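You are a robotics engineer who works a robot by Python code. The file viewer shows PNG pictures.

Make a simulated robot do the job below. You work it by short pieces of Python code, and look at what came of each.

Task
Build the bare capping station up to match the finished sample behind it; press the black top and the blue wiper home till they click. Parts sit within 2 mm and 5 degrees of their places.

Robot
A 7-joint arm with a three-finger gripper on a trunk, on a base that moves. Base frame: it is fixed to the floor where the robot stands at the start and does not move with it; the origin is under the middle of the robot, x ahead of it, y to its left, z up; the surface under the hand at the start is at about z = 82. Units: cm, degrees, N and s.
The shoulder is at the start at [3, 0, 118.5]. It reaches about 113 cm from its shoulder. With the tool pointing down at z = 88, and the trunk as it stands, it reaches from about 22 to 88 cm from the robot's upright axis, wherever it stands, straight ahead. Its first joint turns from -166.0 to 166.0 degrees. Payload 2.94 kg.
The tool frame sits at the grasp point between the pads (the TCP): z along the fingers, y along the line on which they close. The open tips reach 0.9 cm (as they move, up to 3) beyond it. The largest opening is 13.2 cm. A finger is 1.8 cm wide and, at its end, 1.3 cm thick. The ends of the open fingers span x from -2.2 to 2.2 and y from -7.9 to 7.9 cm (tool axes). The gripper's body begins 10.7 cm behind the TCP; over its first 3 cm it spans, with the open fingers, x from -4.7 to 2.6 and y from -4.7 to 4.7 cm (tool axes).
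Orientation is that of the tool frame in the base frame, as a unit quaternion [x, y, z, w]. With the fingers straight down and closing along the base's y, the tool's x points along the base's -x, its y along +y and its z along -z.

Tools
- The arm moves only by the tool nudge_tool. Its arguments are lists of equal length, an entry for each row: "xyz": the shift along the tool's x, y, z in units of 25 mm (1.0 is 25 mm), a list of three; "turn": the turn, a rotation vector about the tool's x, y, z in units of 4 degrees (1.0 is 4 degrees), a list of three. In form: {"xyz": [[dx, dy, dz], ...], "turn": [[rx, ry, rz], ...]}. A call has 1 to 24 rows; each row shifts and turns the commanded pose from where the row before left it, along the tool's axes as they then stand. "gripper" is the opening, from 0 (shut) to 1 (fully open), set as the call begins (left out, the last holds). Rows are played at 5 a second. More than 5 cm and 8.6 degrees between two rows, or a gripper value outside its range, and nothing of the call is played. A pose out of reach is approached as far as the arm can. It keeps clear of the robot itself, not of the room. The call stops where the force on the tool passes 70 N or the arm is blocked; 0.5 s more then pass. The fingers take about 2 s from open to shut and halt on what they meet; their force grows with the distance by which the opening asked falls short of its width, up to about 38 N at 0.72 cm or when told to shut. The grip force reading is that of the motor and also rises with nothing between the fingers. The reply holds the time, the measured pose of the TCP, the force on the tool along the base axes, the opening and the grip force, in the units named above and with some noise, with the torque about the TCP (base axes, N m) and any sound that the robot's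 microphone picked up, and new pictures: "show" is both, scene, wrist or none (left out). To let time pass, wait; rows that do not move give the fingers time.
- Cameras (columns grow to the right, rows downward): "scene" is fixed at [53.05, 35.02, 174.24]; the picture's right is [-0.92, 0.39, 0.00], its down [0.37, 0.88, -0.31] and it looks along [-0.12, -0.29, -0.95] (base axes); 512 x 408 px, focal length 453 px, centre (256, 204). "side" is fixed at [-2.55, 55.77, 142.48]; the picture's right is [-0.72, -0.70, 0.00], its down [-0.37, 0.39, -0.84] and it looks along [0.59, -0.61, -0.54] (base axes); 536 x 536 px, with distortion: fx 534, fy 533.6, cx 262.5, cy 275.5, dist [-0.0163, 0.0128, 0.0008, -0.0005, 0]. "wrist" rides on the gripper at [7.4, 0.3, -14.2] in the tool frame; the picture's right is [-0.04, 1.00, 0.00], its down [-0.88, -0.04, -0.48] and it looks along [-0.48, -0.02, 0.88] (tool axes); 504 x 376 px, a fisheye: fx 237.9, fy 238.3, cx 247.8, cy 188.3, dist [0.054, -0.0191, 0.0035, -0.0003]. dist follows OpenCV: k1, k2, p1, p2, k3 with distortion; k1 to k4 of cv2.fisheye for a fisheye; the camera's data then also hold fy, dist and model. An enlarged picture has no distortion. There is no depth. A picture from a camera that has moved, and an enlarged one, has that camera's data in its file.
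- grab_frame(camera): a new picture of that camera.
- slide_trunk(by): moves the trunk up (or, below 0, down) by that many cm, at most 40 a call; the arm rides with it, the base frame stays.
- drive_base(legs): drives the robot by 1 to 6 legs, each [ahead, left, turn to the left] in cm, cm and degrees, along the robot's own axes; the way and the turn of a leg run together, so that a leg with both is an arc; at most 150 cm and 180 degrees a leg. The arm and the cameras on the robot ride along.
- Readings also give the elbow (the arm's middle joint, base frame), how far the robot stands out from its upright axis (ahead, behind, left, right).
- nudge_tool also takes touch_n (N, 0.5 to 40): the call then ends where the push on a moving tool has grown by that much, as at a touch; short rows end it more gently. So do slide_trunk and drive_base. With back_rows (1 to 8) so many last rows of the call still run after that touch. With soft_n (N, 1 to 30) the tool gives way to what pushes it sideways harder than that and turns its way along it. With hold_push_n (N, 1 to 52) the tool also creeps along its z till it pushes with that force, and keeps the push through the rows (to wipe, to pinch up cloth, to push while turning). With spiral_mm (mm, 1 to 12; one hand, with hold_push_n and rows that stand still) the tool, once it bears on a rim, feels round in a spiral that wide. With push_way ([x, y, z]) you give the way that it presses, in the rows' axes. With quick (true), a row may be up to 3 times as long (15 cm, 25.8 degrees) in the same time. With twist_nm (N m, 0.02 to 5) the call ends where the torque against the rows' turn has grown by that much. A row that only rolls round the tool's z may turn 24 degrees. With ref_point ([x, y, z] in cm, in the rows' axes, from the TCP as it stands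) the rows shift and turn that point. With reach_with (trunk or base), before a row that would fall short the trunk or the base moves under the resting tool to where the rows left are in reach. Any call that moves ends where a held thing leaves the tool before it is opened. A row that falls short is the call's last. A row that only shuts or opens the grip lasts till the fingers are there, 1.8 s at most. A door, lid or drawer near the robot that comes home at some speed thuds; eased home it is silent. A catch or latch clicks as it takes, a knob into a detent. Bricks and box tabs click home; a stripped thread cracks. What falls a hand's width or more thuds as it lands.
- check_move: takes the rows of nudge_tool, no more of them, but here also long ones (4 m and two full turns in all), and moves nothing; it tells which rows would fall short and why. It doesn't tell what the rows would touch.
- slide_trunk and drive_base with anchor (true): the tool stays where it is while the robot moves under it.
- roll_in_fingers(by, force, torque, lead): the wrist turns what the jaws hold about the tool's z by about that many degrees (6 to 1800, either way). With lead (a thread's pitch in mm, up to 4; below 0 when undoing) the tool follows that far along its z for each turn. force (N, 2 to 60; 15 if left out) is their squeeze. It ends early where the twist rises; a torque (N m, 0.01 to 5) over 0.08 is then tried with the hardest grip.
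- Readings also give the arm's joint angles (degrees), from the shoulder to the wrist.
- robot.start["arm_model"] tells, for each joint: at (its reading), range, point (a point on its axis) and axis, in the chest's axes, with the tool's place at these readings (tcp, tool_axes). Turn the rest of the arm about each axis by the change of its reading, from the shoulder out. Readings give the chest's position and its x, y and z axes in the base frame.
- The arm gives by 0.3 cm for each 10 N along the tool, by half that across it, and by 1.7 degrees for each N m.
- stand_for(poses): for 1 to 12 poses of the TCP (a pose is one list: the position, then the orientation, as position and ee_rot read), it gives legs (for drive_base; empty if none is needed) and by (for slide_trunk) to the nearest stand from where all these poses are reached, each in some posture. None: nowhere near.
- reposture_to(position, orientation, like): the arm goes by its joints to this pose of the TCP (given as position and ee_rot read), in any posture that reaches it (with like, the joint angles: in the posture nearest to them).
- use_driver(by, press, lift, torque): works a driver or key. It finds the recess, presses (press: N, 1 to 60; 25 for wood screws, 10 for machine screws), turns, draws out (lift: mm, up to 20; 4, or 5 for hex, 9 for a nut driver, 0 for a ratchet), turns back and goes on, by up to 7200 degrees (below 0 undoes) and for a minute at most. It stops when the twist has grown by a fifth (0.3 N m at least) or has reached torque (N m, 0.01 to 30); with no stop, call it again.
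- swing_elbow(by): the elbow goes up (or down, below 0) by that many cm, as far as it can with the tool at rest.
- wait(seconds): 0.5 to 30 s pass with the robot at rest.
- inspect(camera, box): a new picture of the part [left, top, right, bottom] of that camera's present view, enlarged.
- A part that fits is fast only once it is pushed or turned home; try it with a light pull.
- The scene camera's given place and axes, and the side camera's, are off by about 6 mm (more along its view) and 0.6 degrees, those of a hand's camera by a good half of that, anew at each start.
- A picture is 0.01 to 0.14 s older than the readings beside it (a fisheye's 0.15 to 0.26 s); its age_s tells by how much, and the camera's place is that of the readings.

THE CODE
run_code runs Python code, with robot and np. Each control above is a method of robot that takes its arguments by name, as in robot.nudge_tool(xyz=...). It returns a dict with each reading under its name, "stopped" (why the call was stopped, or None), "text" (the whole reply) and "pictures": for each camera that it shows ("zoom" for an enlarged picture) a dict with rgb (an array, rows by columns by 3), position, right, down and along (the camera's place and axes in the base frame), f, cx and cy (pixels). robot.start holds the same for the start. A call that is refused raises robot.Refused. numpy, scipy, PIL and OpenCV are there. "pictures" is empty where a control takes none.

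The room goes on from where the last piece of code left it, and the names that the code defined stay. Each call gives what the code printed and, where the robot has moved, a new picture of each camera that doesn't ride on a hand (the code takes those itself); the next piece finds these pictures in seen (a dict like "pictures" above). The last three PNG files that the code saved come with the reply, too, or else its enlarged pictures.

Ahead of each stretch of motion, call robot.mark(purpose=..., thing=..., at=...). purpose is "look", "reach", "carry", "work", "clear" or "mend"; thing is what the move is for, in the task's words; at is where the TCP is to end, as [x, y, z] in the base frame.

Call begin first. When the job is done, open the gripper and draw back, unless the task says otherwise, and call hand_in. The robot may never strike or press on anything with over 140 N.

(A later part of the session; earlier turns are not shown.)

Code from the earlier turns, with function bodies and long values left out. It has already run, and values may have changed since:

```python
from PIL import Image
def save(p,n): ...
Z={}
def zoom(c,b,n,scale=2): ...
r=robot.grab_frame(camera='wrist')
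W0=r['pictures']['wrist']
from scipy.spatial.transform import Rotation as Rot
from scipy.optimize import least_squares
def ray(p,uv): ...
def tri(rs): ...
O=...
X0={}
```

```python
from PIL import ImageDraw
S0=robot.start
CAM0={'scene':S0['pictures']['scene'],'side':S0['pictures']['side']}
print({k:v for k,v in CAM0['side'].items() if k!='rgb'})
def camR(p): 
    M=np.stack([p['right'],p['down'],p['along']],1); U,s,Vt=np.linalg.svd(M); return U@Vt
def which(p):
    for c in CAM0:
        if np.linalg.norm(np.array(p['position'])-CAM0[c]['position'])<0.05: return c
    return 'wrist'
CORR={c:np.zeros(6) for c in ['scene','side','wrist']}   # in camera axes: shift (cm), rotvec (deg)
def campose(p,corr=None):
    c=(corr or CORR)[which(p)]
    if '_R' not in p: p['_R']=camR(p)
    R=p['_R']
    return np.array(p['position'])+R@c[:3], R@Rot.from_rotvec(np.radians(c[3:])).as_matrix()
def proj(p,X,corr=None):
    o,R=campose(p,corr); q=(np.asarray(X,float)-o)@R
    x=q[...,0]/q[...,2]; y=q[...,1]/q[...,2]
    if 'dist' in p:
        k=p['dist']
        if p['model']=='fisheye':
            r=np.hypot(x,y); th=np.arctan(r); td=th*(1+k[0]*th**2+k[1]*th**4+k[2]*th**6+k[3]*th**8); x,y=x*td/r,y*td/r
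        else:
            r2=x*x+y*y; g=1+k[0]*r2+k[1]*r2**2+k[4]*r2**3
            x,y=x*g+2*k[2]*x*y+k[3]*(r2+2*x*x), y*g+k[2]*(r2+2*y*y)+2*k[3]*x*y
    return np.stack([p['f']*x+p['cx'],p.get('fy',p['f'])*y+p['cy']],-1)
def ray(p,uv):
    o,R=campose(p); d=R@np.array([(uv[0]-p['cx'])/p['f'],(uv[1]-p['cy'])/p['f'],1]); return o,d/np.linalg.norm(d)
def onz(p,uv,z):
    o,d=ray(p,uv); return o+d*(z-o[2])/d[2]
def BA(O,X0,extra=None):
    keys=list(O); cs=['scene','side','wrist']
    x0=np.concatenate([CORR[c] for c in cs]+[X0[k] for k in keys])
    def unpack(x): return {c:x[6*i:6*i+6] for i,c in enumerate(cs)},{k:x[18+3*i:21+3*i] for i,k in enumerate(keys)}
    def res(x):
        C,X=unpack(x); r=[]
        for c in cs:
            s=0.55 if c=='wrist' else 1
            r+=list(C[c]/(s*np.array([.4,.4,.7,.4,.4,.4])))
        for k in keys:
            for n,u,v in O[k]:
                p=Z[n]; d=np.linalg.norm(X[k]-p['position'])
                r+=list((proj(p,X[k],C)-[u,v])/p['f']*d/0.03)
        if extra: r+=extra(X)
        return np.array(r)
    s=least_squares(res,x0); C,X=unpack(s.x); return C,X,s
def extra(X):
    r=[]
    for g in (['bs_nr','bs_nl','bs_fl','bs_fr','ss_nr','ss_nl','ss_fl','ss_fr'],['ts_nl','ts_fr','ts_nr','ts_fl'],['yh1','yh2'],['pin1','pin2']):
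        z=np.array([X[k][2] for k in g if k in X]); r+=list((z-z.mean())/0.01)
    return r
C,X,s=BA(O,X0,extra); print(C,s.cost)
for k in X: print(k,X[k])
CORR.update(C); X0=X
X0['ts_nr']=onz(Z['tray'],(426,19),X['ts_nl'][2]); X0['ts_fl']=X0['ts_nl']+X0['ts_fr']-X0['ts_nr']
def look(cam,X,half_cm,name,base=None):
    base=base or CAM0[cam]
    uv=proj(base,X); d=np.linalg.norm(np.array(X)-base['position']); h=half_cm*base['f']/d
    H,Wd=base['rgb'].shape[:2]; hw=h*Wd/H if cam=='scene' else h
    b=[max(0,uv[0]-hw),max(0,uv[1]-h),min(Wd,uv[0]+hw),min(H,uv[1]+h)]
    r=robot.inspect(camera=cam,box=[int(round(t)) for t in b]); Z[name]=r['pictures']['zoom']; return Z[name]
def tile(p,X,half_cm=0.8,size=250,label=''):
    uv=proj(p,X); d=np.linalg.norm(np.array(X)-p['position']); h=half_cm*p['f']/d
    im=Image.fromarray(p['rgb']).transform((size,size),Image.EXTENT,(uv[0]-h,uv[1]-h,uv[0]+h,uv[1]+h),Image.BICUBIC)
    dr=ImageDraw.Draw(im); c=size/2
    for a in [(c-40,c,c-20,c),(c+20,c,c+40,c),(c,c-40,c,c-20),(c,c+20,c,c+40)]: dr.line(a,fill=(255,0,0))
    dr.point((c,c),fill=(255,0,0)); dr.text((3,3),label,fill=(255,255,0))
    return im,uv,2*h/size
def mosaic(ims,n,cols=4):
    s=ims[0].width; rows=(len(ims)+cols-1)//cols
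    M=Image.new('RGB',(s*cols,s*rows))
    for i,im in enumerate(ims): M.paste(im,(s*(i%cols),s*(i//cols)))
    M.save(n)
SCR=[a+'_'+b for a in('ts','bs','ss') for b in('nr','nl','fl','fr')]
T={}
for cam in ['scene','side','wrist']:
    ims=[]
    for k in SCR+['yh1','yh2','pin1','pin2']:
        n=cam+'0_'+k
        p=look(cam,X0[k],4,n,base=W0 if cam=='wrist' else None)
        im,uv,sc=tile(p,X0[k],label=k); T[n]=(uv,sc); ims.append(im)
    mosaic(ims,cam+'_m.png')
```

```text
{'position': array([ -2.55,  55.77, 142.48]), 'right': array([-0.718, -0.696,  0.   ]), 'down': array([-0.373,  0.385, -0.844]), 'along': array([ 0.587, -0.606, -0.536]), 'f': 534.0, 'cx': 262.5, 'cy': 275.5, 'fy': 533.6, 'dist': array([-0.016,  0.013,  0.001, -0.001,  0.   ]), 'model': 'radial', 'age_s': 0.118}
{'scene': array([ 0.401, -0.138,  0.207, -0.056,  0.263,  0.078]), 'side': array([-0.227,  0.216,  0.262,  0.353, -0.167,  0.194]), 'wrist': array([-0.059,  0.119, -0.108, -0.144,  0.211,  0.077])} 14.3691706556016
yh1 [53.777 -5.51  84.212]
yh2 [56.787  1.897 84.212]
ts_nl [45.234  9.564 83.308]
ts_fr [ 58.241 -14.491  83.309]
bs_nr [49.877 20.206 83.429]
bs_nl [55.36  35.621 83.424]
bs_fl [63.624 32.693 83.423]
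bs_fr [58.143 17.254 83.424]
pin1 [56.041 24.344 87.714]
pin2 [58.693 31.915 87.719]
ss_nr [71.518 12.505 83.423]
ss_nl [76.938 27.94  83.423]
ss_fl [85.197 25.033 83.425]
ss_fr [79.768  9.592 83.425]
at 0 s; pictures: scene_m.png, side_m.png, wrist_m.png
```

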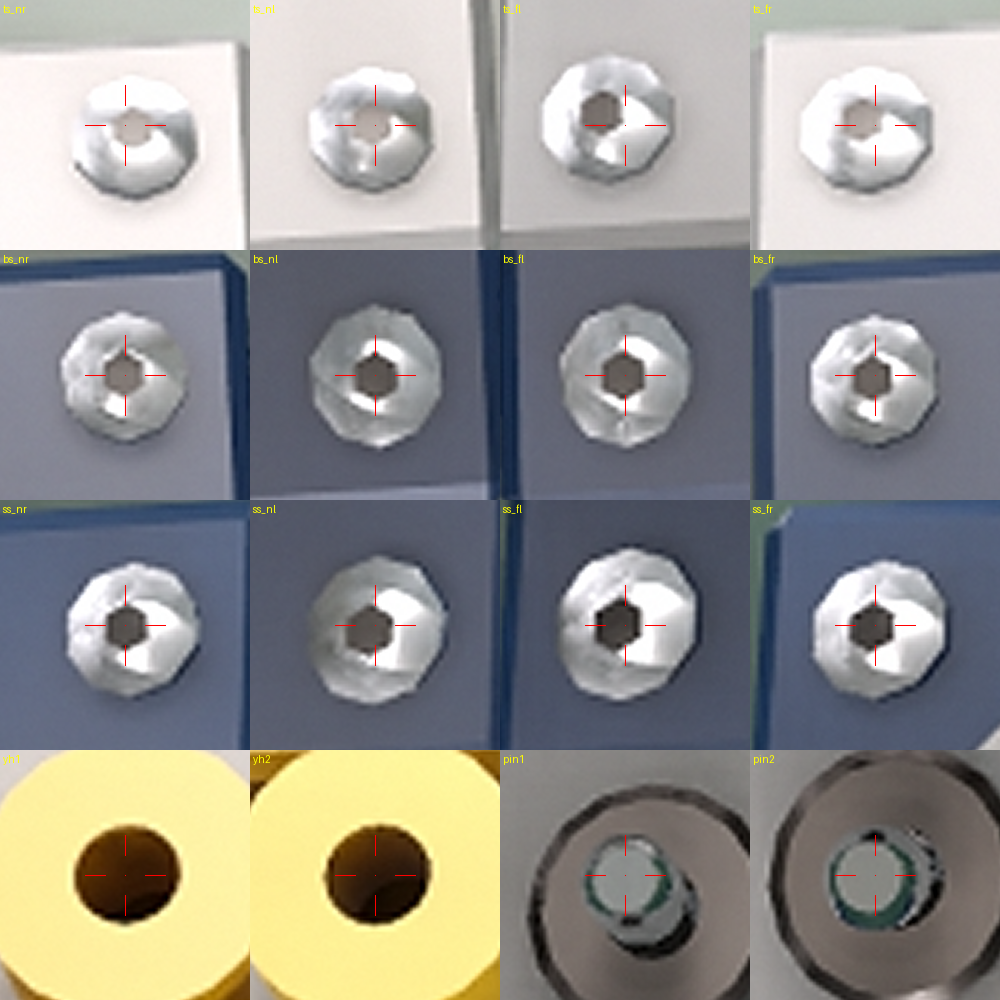

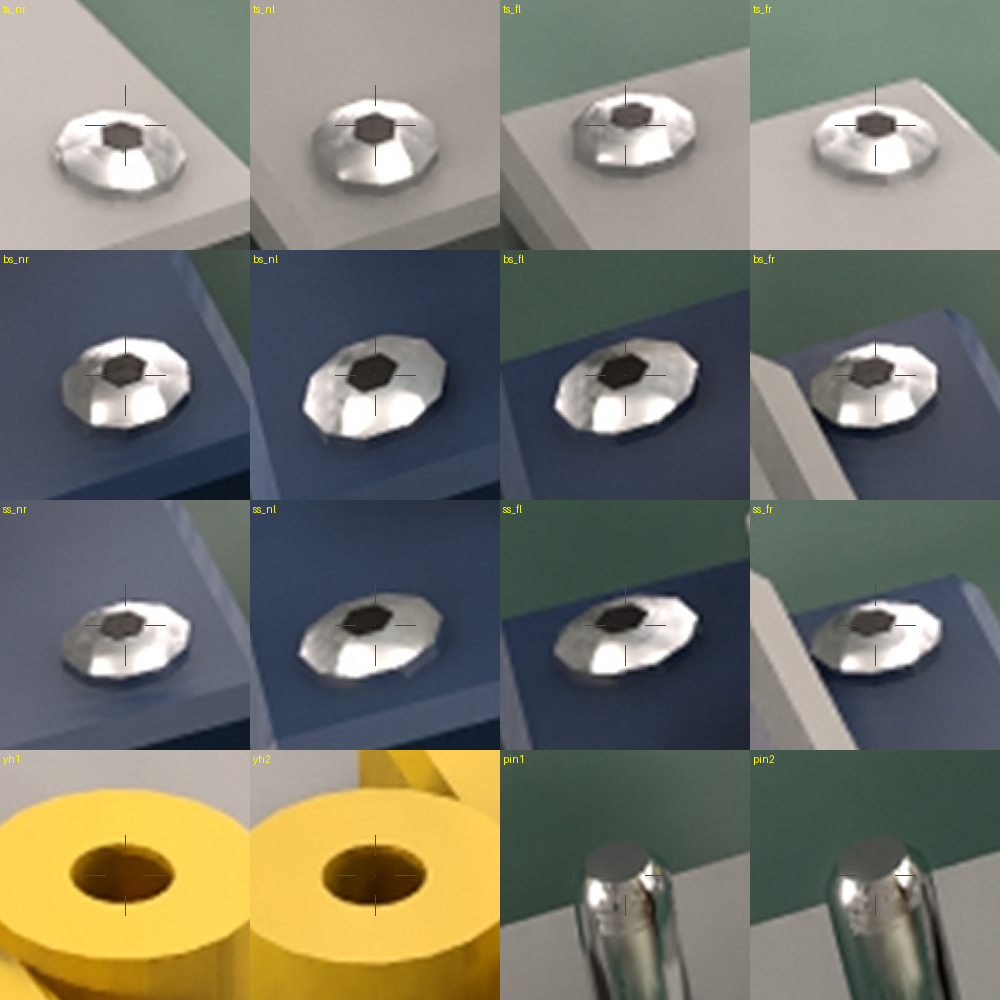

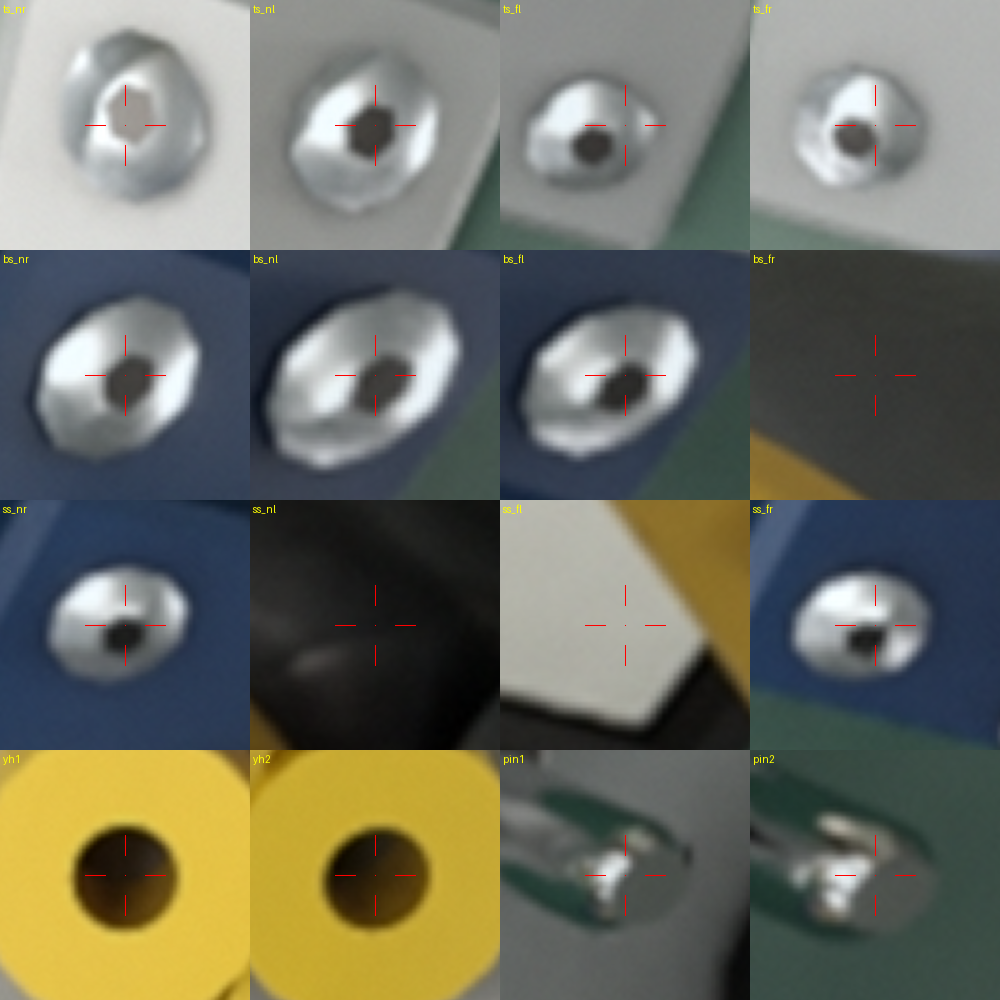

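```python
KEYS=SCR+['yh1','yh2','pin1','pin2']
M={'scene':[(133,127),(371,124),(601,111),(861,118),(123,374),(375,376),(623,375),(872,378),(125,628),(369,630),(618,625),(871,628),(127.5,874),(378,875),(626,879),(869,877)],
'side':[(122,135),(374,129),(632,116),(875,124),(123,369),(372,372),(623,371),(871,372),(122,624),(367,620),(621,619),(871,622),(122,874),(375,876),(621,860),(873,859)],
'wrist':[(130,113),(371,131),(593,146),(855,138),(128,381),(384,384),(623,387),None,(123,636),None,None,(866,640),(125.5,878),(377,878),(653,887),(891,890)]}
O={k:[] for k in KEYS}
def addobs(prefix,keys,pts,size=250,cols=4):
    for i,(k,m) in enumerate(zip(keys,pts)):
        if m is None: continue
        n=prefix+k; uv,sc=T[n]
        c=np.array([size*(i%cols)+size/2,size*(i//cols)+size/2])
        u=uv+(np.array(m)+0.5-c)*sc
        O.setdefault(k,[]).append((n,u[0],u[1]))
for cam in M: addobs(cam+'0_',KEYS,M[cam])
C,X,s=BA(O,X0,extra); print(C,s.cost)
for k in X: print(k,X[k],[np.round((proj(Z[n],X[k],C)-[u,v])/Z[n]['f']*np.linalg.norm(X[k]-Z[n]['position']),3) for n,u,v in O[k]])
CORR.update(C); X0=X
cov=np.linalg.inv(s.jac.T@s.jac); print(np.sqrt(np.diag(cov))[:24])
print(np.linalg.norm(X['yh1']-X['yh2']),np.linalg.norm(X['pin1']-X['pin2']))
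zoom('side',[240,70,350,180],'s_grip'); zoom('scene',[140,55,215,135],'c_grip')
```

```text
{'scene': array([ 0.505, -0.271,  0.155, -0.179,  0.153,  0.122]), 'side': array([-0.345,  0.25 ,  0.209,  0.399, -0.146,  0.206]), 'wrist': array([-0.067,  0.134, -0.008, -0.192,  0.28 ,  0.084])} 5.868449884535639
ts_nr [39.197 -7.76  83.262] [array([0.001, 0.006]), array([0.005, 0.009]), array([-0.005,  0.005])]
ts_nl [45.353  9.581 83.261] [array([0.003, 0.006]), array([-0.002, -0.011]), array([-0.003, -0.005])]
ts_fl [64.564  2.758 83.261] [array([-0.   ,  0.001]), array([-0.002, -0.008]), array([ 0.002, -0.005])]
ts_fr [ 58.414 -14.574  83.261] [array([-0.001, -0.   ]), array([-0.003, -0.001]), array([-0.001, -0.004])]
bs_nr [49.993 20.238 83.443] [array([-0.001,  0.002]), array([0.006, 0.012]), array([-0.002,  0.006])]
bs_nl [55.473 35.682 83.443] [array([0.003, 0.007]), array([0.001, 0.002]), array([-0.006, -0.001])]
bs_fl [63.758 32.731 83.441] [array([-0.003, -0.002]), array([ 0.005, -0.004]), array([0.008, 0.001])]
bs_fr [58.276 17.298 83.442] [array([ 0.001, -0.002]), array([-0.002, -0.001])]
ss_nr [71.652 12.539 83.441] [array([-0.004, -0.004]), array([-0.002, -0.002]), array([ 0.004, -0.004])]
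ss_nl [77.123 27.989 83.442] [array([-0.001,  0.002]), array([0.003, 0.001])]
ss_fl [85.397 25.047 83.442] [array([-0.   ,  0.004]), array([ 0.004, -0.   ])]
ss_fr [79.938  9.602 83.441] [array([-0.006, -0.008]), array([ 0.003, -0.001]), array([ 0.012, -0.001])]
yh1 [53.868 -5.466 84.244] [array([-0.005,  0.005]), array([0.001, 0.003]), array([-0.003, -0.004])]
yh2 [56.87   1.94  84.243] [array([ 0.002, -0.001]), array([-0.007, -0.008]), array([-0.001, -0.005])]
pin1 [56.136 24.417 87.839] [array([ 0.001, -0.001]), array([-0.013,  0.015]), array([-0.014, -0.004])]
pin2 [58.811 31.947 87.834] [array([ 0.012, -0.015]), array([ 0.001, -0.006]), array([0.011, 0.017])]
[0.265 0.269 0.437 0.149 0.14  0.158 0.245 0.281 0.482 0.063 0.144 0.102 0.205 0.19  0.282 0.105 0.112 0.14  0.231 0.224 0.433 0.229 0.202 0.432]
7.991435314723998 7.990620151842191
s_grip {'f': 2584.9, 'cx': 109.7, 'cy': 999.1, 'rgb': (536, 536, 3)}
c_grip {'f': 2308.0, 'cx': 656.3, 'cy': 759.9, 'rgb': (408, 512, 3)}
at 0 s; pictures: s_grip.png, c_grip.png
```

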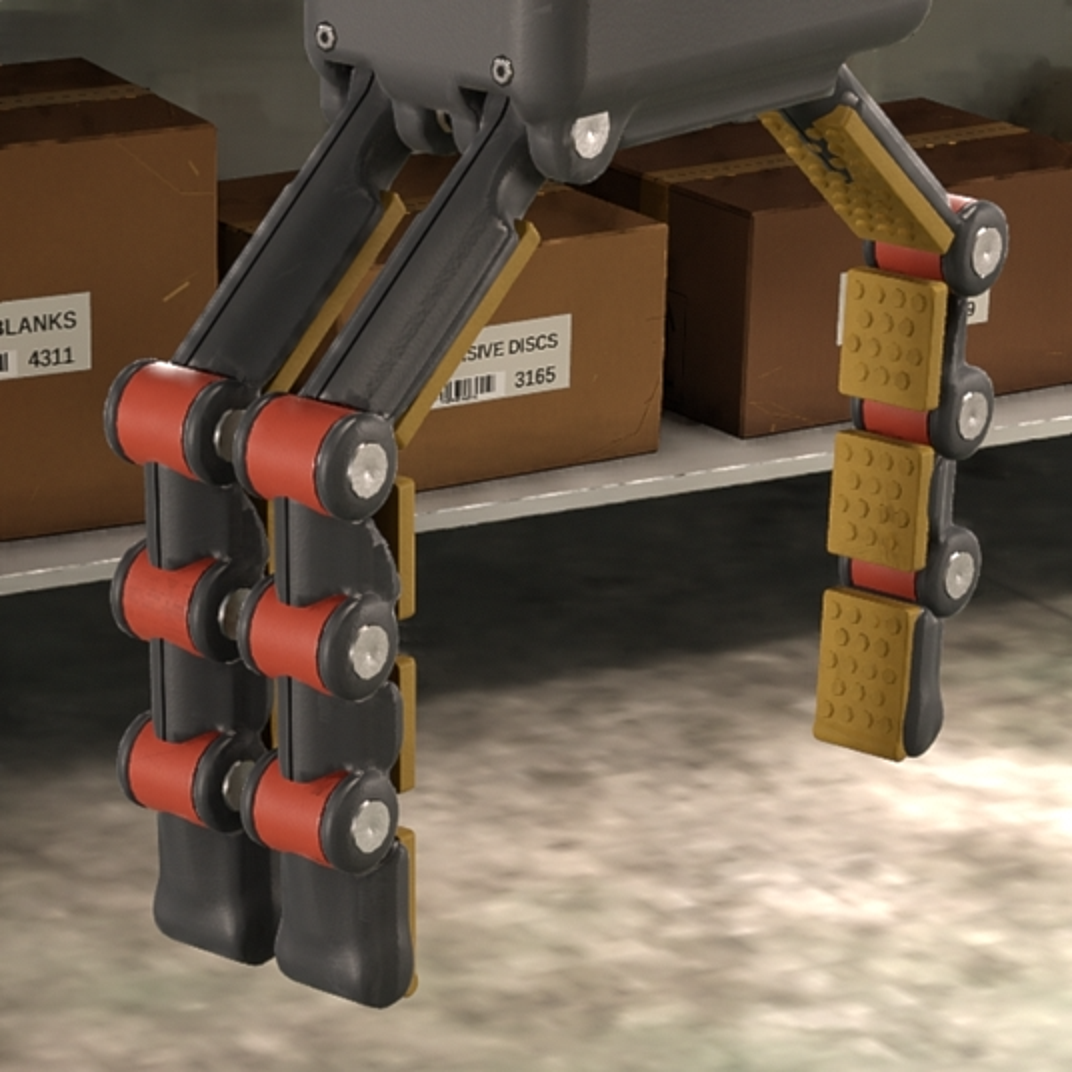

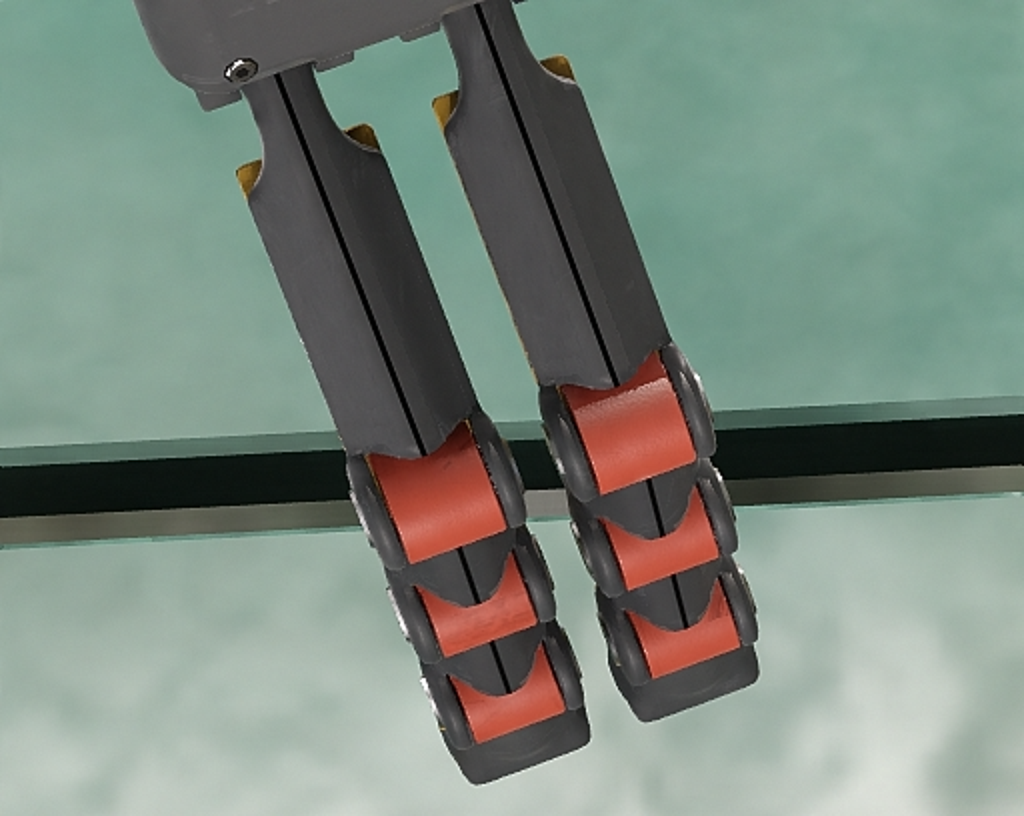

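```python
def T2(*obs,sc=2):
    X,e=tri([ray(Z[n],(u/sc,v/sc)) for n,u,v in obs]); return X,np.round(e,2)
P={}
def rec(k,*obs,sc=2):
    X,e=T2(*obs,sc=sc); P[k]=X; print(k,X,e)
rec('k_fr',('c_pad',327,88),('s_pad',826,220),('w0_a',311,699))
rec('k_nr',('c_pad',590,72),('s_pad',1000,411),('w0_a',375,487))
rec('k_nl',('c_pad',603,391),('s_pad',590,542),('w0_a',629,570))
rec('k_fl',('c_pad',336,406),('s_pad',423,343),('w0_a',553,777))
rec('p_fu',('c_pad',423,552),('s_pad',287,487),('w0_a',678,752))
rec('p_nu',('c_pad',686,510),('s_pad',478,665),('w0_a',742,540))
rec('p_nd',('c_pad',716,700),('s_pad',270,840),('w0_a',860,558))
rec('p_fd',('c_pad',453,742),('s_pad',84,652),('w0_a',792,765))
rec('stud',('s_pad',311,43),('w0_b',499,533),('tray',304,476))
rec('y_nl',('s_pad',120,280),('w0_b',766,447),('c_pad',90,567))
rec('y_nr',('s_pad',660,138),('w0_b',344,284),('c_pad',105,135))
rec('b_f',('s_wip',413,208),('w0_a',118,578),('tray',284*2,76*2))
rec('b_n',('s_wip',690,488),('w0_a',185,310),('tray',370*2,72*2))
for a,b in [('k_fr','k_nr'),('k_nr','k_nl'),('k_nl','k_fl'),('k_fl','k_fr'),('p_fu','p_nu'),('p_nu','p_nd'),('p_nd','p_fd'),('p_fd','p_fu'),('b_f','b_n'),('y_nl','y_nr')]:
    d=P[b]-P[a]; print(a,b,np.linalg.norm(d).round(2),np.degrees(np.arctan2(d[1],d[0])).round(1),np.degrees(np.arcsin(d[2]/np.linalg.norm(d))).round(1))
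zoom('scene',[70,305,115,365],'c_samp_top'); zoom('scene',[75,280,120,310],'c_samp_wip'); zoom('scene',[196,275,236,305],'c_slot')
```

```text
k_fr [49.121 -2.856 84.955] [0.01 0.   0.02]
k_nr [45.776 -1.725 84.914] [0.02 0.03 0.03]
k_nl [47.27   2.607 84.925] [0.03 0.02 0.03]
k_fl [50.632  1.44  84.944] [0.01 0.01 0.02]
p_fu [50.32   3.697 84.598] [0.02 0.01 0.03]
p_nu [46.883  4.548 84.762] [0.01 0.03 0.03]
p_nd [47.402  6.861 83.723] [0.03 0.02 0.04]
p_fd [50.852  5.999 83.585] [0.02 0.02 0.02]
stud [55.373 -1.774 84.621] [0.02 0.03 0.04]
y_nl [54.484  1.919 84.001] [0.01 0.03 0.04]
y_nr [52.136 -3.783 83.981] [0.09 0.08 0.02]
b_f [46.885 -6.064 86.798] [0.06 0.11 0.07]
b_n [43.104 -4.778 86.746] [0.11 0.19 0.12]
k_fr k_nr 3.53 161.3 -0.7
k_nr k_nl 4.58 71.0 0.1
k_nl k_fl 3.56 -19.1 0.3
k_fl k_fr 4.55 -109.4 0.1
p_fu p_nu 3.54 166.1 2.6
p_nu p_nd 2.59 77.4 -23.7
p_nd p_fd 3.56 -14.0 -2.2
p_fd p_fu 2.57 -103.0 23.2
b_f b_n 3.99 161.2 -0.7
y_nl y_nr 6.17 -112.4 -0.2
c_samp_top {'f': 3077.4, 'cx': 1367.8, 'cy': -686.8, 'rgb': (408, 512, 3)}
c_samp_wip {'f': 5149.1, 'cx': 2059.4, 'cy': -831.4, 'rgb': (408, 512, 3)}
c_slot {'f': 5792.7, 'cx': 768.0, 'cy': -896.8, 'rgb': (408, 512, 3)}
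at 0 s; pictures: c_samp_top.png, c_samp_wip.png, c_slot.png
```

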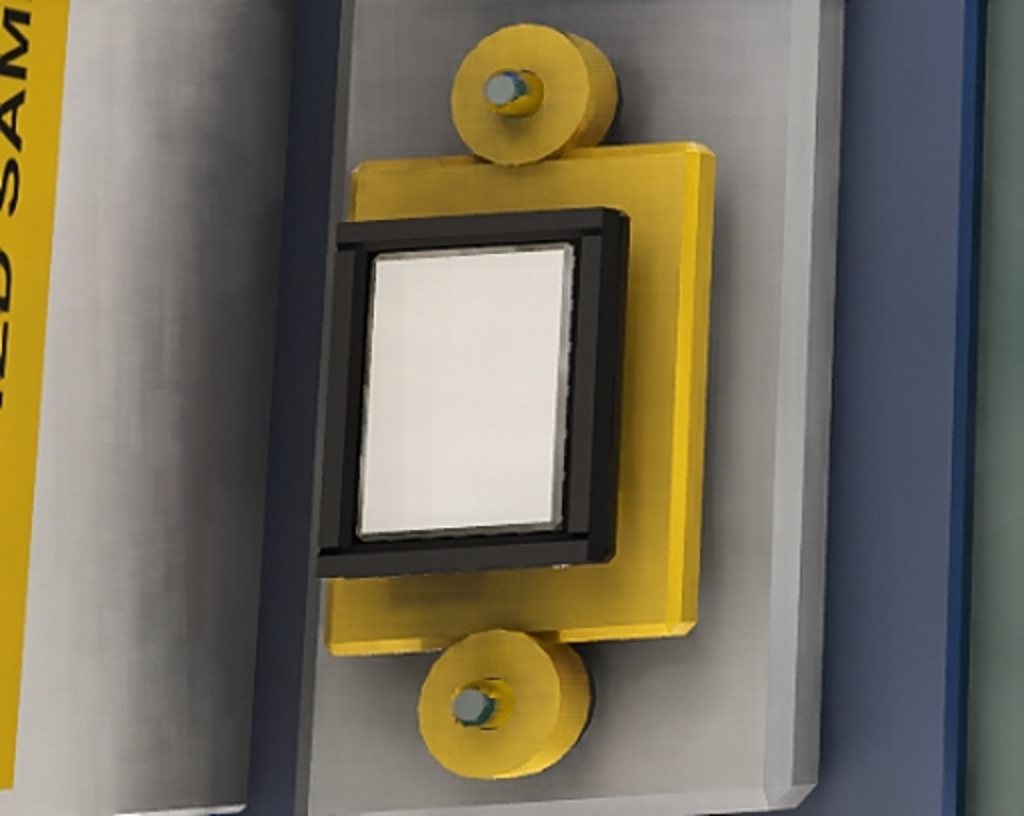

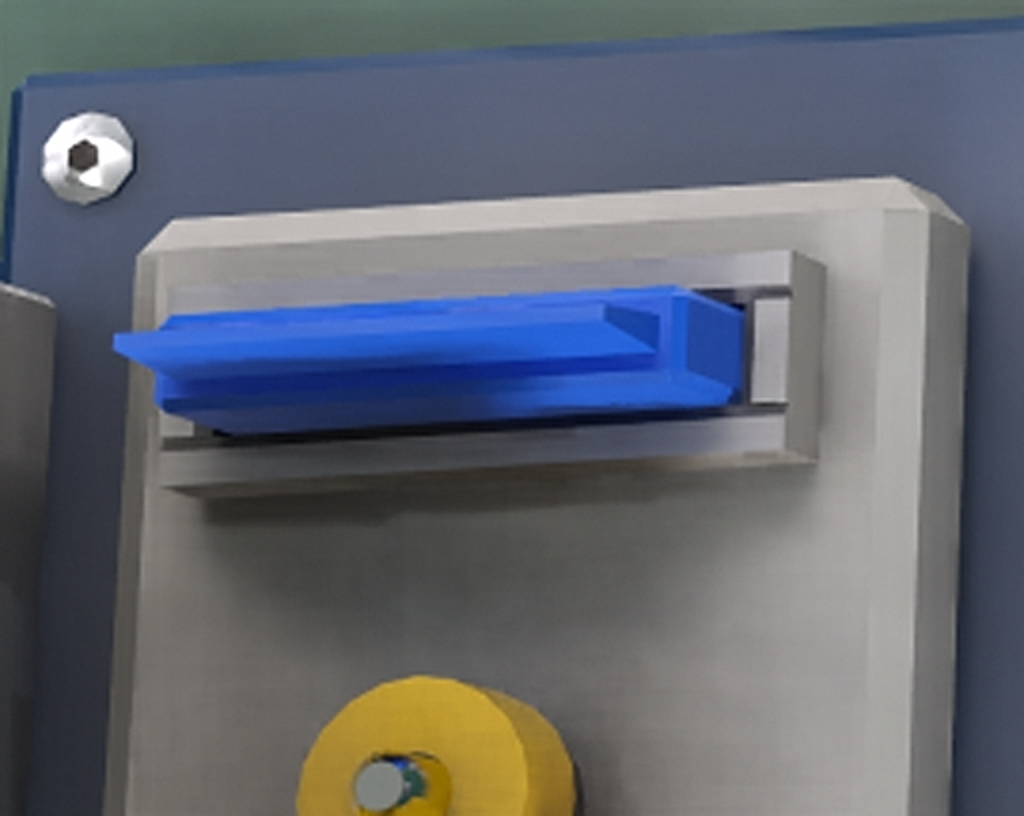

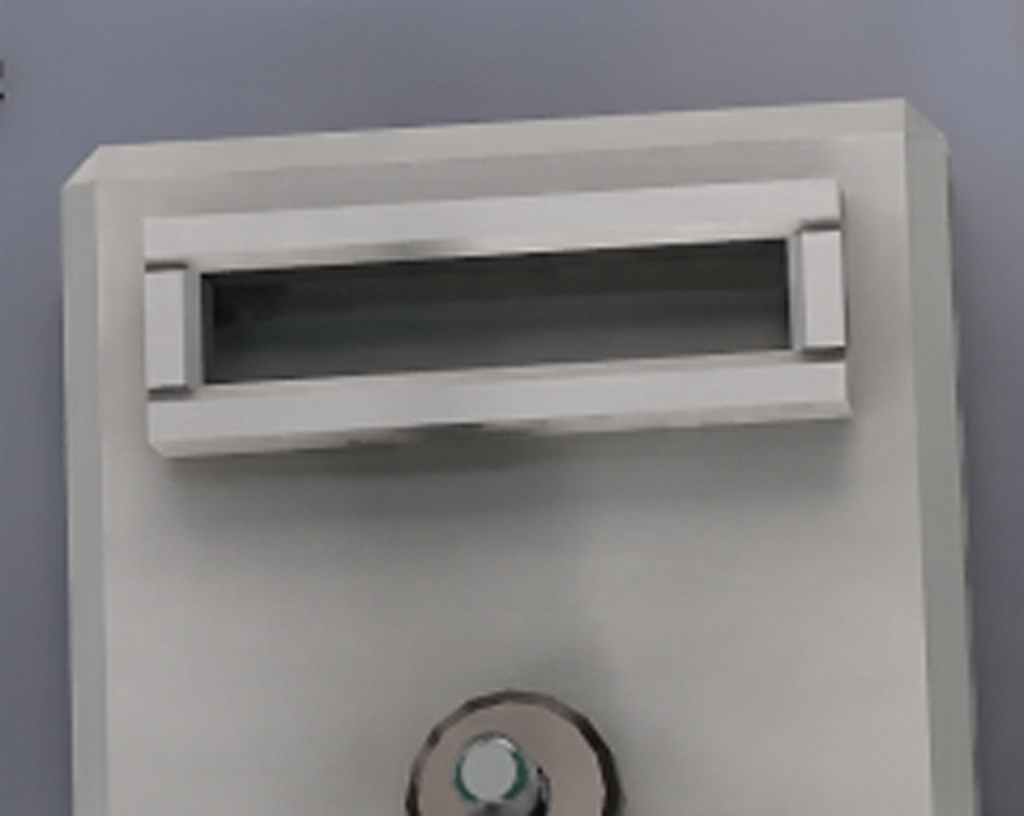

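```python
zoom('side',[130,338,180,388],'s_slot'); zoom('scene',[197,145,231,171],'c_wip'); zoom('side',[228,283,288,333],'s_yel')
```

```text
s_slot {'f': 5710.0, 'cx': 1418.1, 'cy': -668.5, 'rgb': (536, 536, 3)}
c_wip {'f': 6815.0, 'cx': 888.5, 'cy': 896.7, 'rgb': (408, 512, 3)}
s_yel {'f': 4768.9, 'cx': 308.0, 'cy': -22.4, 'rgb': (536, 536, 3)}
at 0 s; pictures: s_slot.png, c_wip.png, s_yel.png
```

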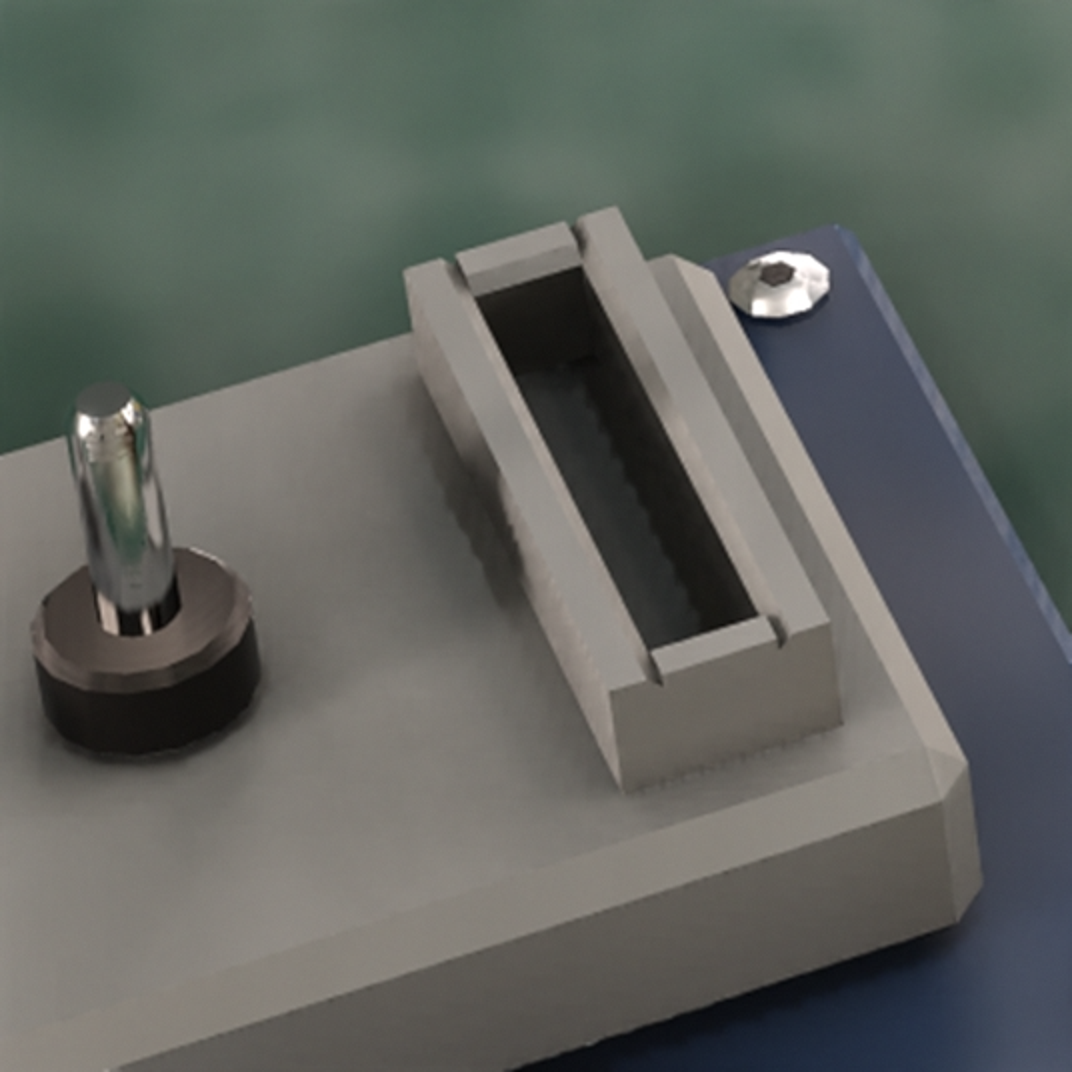

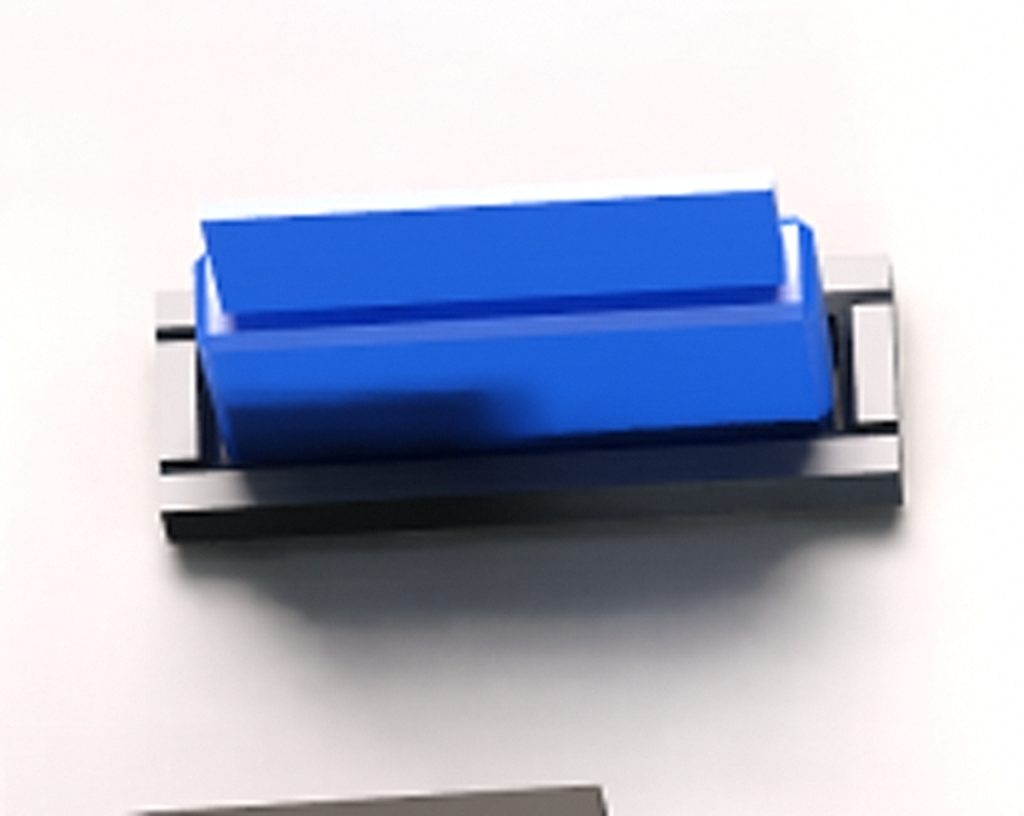

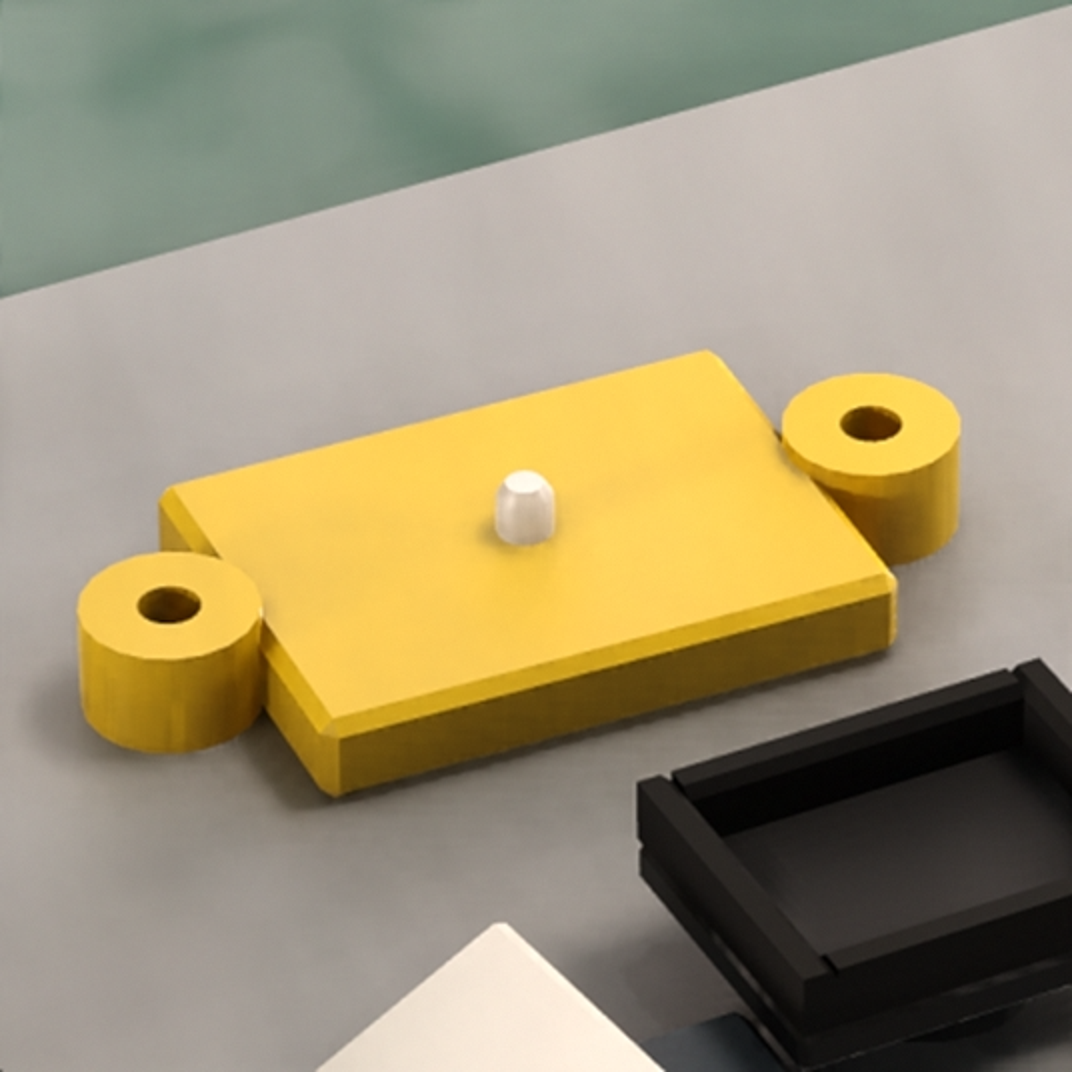

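```python
rec('sl_fr',('c_slot',144,219),('s_slot',617,207))
rec('sl_nr',('c_slot',837,179),('s_slot',829,622))
rec('sl_nl',('c_slot',847,400),('s_slot',611,690))
rec('sl_fl',('c_slot',150,442),('s_slot',404,271))
rec('b_f',('s_wip',413,208),('c_wip',201,212))
rec('b_n',('s_wip',691,488),('c_wip',773,181))
rec('h_nl',('s_wip',613,918),('c_wip',899,469))
rec('h_nr',('s_wip',815,855),('c_wip',890,255))
rec('h_fl',('s_wip',258,537),('c_wip',162,513))
rec('bb_nl',('s_wip',655,680),('c_wip',812,315))
rec('sk_fr',('s_samp_top',672,297),('c_samp_top',338,223))
rec('sk_nr',('s_samp_top',735,452),('c_samp_top',603,207))
rec('sk_nl',('s_samp_top',314,551),('c_samp_top',587,562))
rec('sk_fl',('s_samp_top',260,395),('c_samp_top',317,577))
rec('sp_fr',('s_samp_top',636,338),('c_samp_top',375,260))
rec('sp_nl',('s_samp_top',358,526),('c_samp_top',552,521))
rec('sp_nr',('s_samp_top',682,443),('c_samp_top',565,249))
rec('sp_fl',('s_samp_top',319,412),('c_samp_top',361,533))
rec('spin1',('s_samp_top',875,402),('c_samp_top',502,89))
rec('spin2',('s_samp_top',145,580),('c_samp_top',470,706))
rec('seye1',('s_samp_top',884,461),('c_samp_top',520,94))
rec('seye2',('s_samp_top',158,639),('c_samp_top',489,704))
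rec('sb_f',('s_samp_wip',379,58),('c_samp_wip',114,341))
rec('sb_n',('s_samp_wip',503,301),('c_samp_wip',604,312))
def frame(pre):
    c=np.mean([X0[pre+'_'+b] for b in('nr','nl','fl','fr')],0)
    d=X0[pre+'_nl']-X0[pre+'_nr']+X0[pre+'_fl']-X0[pre+'_fr']; a=np.arctan2(d[1],d[0])-np.pi/2
    c[2]=0; return c,Rot.from_euler('z',a).as_matrix(),np.degrees(a)
Fb,Fs,Ft=frame('bs'),frame('ss'),frame('ts'); print(Fb[2],Fs[2],Ft[2])
for k in P:
    F=Fb if k.startswith('sl') else Fs if k[:2] in('sk','sp','se','sb') else Ft
    print(k,(P[k]-F[0])@F[1])
for k in['pin1','pin2']: print(k,(X0[k]-Fb[0])@Fb[1])
def zbelow(p,uv,X):
    o,d=ray(p,np.array(uv)/2); t=np.dot(X[:2]-o[:2],d[:2])/np.dot(d[:2],d[:2]); return o+t*d
print('holder foot',zbelow(Z['s_wip'],(610,980),P['h_nl']),zbelow(Z['s_wip'],(810,915),P['h_nr']))
print('slot foot',zbelow(Z['s_slot'],(625,793),P['sl_nl']),zbelow(Z['s_slot'],(842,724),P['sl_nr']))
print('black lower',zbelow(Z['s_pad'],(590,600),P['k_nl']),zbelow(Z['s_pad'],(590,632),P['k_nl']))
print('collar top',zbelow(Z['s_slot'],(143,612),X0['pin1']))
for uv in [(172,486),(331,716),(884,572),(707,351)]: print('ytop',onz(Z['s_yel'],np.array(uv)/2,84.0))
rec('r_nr',('s_pad',572,634),('c_pad',608,431)); rec('r_fr',('s_pad',523,577),('c_pad',528,434))
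print('riser',(P['r_nr']-Ft[0])@Ft[1],(P['r_fr']-Ft[0])@Ft[1])
for uv in [(201,274),(786,239),(791,348),(205,383)]: print('slot in',(onz(Z['c_slot'],np.array(uv)/2,P['sl_nl'][2]-.15)-Fb[0])@Fb[1])
zoom('wrist',[285,83,325,123],'w0_pad'); zoom('side',[241,322,279,360],'s_pad2'); zoom('scene',[200,188,232,218],'c_pad2')
```

```text
sl_fr [57.138 19.363 86.03 ] [0. 0.]
sl_nr [52.195 21.128 86.038] [0. 0.]
sl_nl [52.738 22.688 86.052] [0.01 0.01]
sl_fl [57.689 20.941 86.033] [0. 0.]
b_f [46.917 -6.035 86.854] [0. 0.]
b_n [43.144 -4.698 86.861] [0. 0.]
h_nl [42.814 -3.672 83.651] [0.02 0.02]
h_nr [42.233 -5.294 83.625] [0. 0.]
h_fl [47.815 -5.451 83.619] [0. 0.]
bb_nl [43.101 -4.334 85.318] [0.01 0.01]
sk_fr [80.034 17.762 88.762] [0. 0.]
sk_nr [76.708 18.946 88.718] [0.01 0.01]
sk_nl [78.207 23.242 88.778] [0.02 0.02]
sk_fl [81.562 22.046 88.752] [0. 0.]
sp_fr [79.758 18.402 88.627] [0.01 0.01]
sp_nl [78.535 22.552 88.625] [0. 0.]
sp_nr [77.339 19.255 88.694] [0.01 0.01]
sp_fl [80.897 21.715 88.665] [0. 0.]
spin1 [77.758 16.714 87.855] [0.02 0.02]
spin2 [80.448 24.259 87.842] [0.02 0.02]
seye1 [77.792 16.714 87.038] [0.01 0.01]
seye2 [80.473 24.25  87.04 ] [0. 0.]
sb_f [78.472 12.667 88.847] [0.01 0.01]
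sb_n [74.709 14.006 88.854] [0. 0.]
-19.546304458970067 -19.482716649126846 -19.541832009087404
k_fr [-2.483 -1.26  84.955]
k_nr [-6.013 -1.313 84.914]
k_nl [-6.055  3.269 84.925]
k_fl [-2.495  3.294 84.944]
p_fu [-3.545  5.316 84.598]
p_nu [-7.068  4.969 84.762]
p_nd [-7.353  7.322 83.723]
p_fd [-3.814  7.664 83.585]
stud [ 3.047  1.851 84.621]
y_nl [ 0.974  5.034 84.001]
y_nr [ 0.669 -1.125 83.981]
b_f [-3.496 -4.994 86.854]
b_n [-7.499 -4.995 86.861]
sl_fr [ 2.631 -6.626 86.03 ]
sl_nr [-2.618 -6.616 86.038]
sl_nl [-2.627 -4.964 86.052]
sl_fl [ 2.623 -4.955 86.033]
h_nl [-8.153 -4.138 83.651]
h_nr [-8.159 -5.861 83.625]
h_fl [-2.846 -4.142 83.619]
bb_nl [-7.661 -4.667 85.318]
sk_fr [ 1.764 -0.471 88.762]
sk_nr [-1.766 -0.464 88.718]
sk_nl [-1.785  4.086 88.778]
sk_fl [ 1.776  4.078 88.752]
sp_fr [ 1.29   0.04  88.627]
sp_nl [-1.247  3.545 88.625]
sp_nr [-1.274  0.038 88.694]
sp_fl [ 1.26   3.544 88.665]
spin1 [-0.032 -2.218 87.855]
spin2 [-0.012  5.792 87.842]
seye1 [ 0.    -2.206 87.038]
seye2 [ 0.014  5.792 87.04 ]
sb_f [ 1.991 -5.795 88.847]
sb_n [-2.003 -5.788 88.854]
pin1 [-0.004 -2.198 87.839]
pin2 [-0.003  5.792 87.834]
holder foot [42.824 -3.664 83.056] [42.234 -5.292 83.062]
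slot foot [52.735 22.682 85.062] [52.195 21.13  85.051]
black lower [47.269  2.607 84.236] [47.268  2.605 83.841]
collar top [56.129 24.403 85.812]
ytop [58.653  0.216 84.   ]
ytop [54.538  1.901 84.   ]
ytop [52.168 -3.843 84.   ]
ytop [56.31  -5.516 84.   ]
r_nr [47.363  2.783 83.857] [0.02 0.02]
r_fr [48.374  2.391 83.787] [0.01 0.01]
riser [-6.026  3.467 83.857] [-4.941  3.435 83.787]
slot in [ 2.223 -6.205 85.902]
slot in [-2.207 -6.207 85.902]
slot in [-2.213 -5.386 85.902]
slot in [ 2.213 -5.385 85.902]
w0_pad {'f': 1880.2, 'cx': -233.4, 'cy': 972.2, 'rgb': (504, 504, 3)}
s_pad2 {'f': 7517.8, 'cx': 303.0, 'cy': -654.9, 'rgb': (536, 536, 3)}
c_pad2 {'f': 6154.8, 'cx': 800.0, 'cy': 217.6, 'rgb': (408, 512, 3)}
at 0 s; pictures: w0_pad.png, s_pad2.png, c_pad2.png
```

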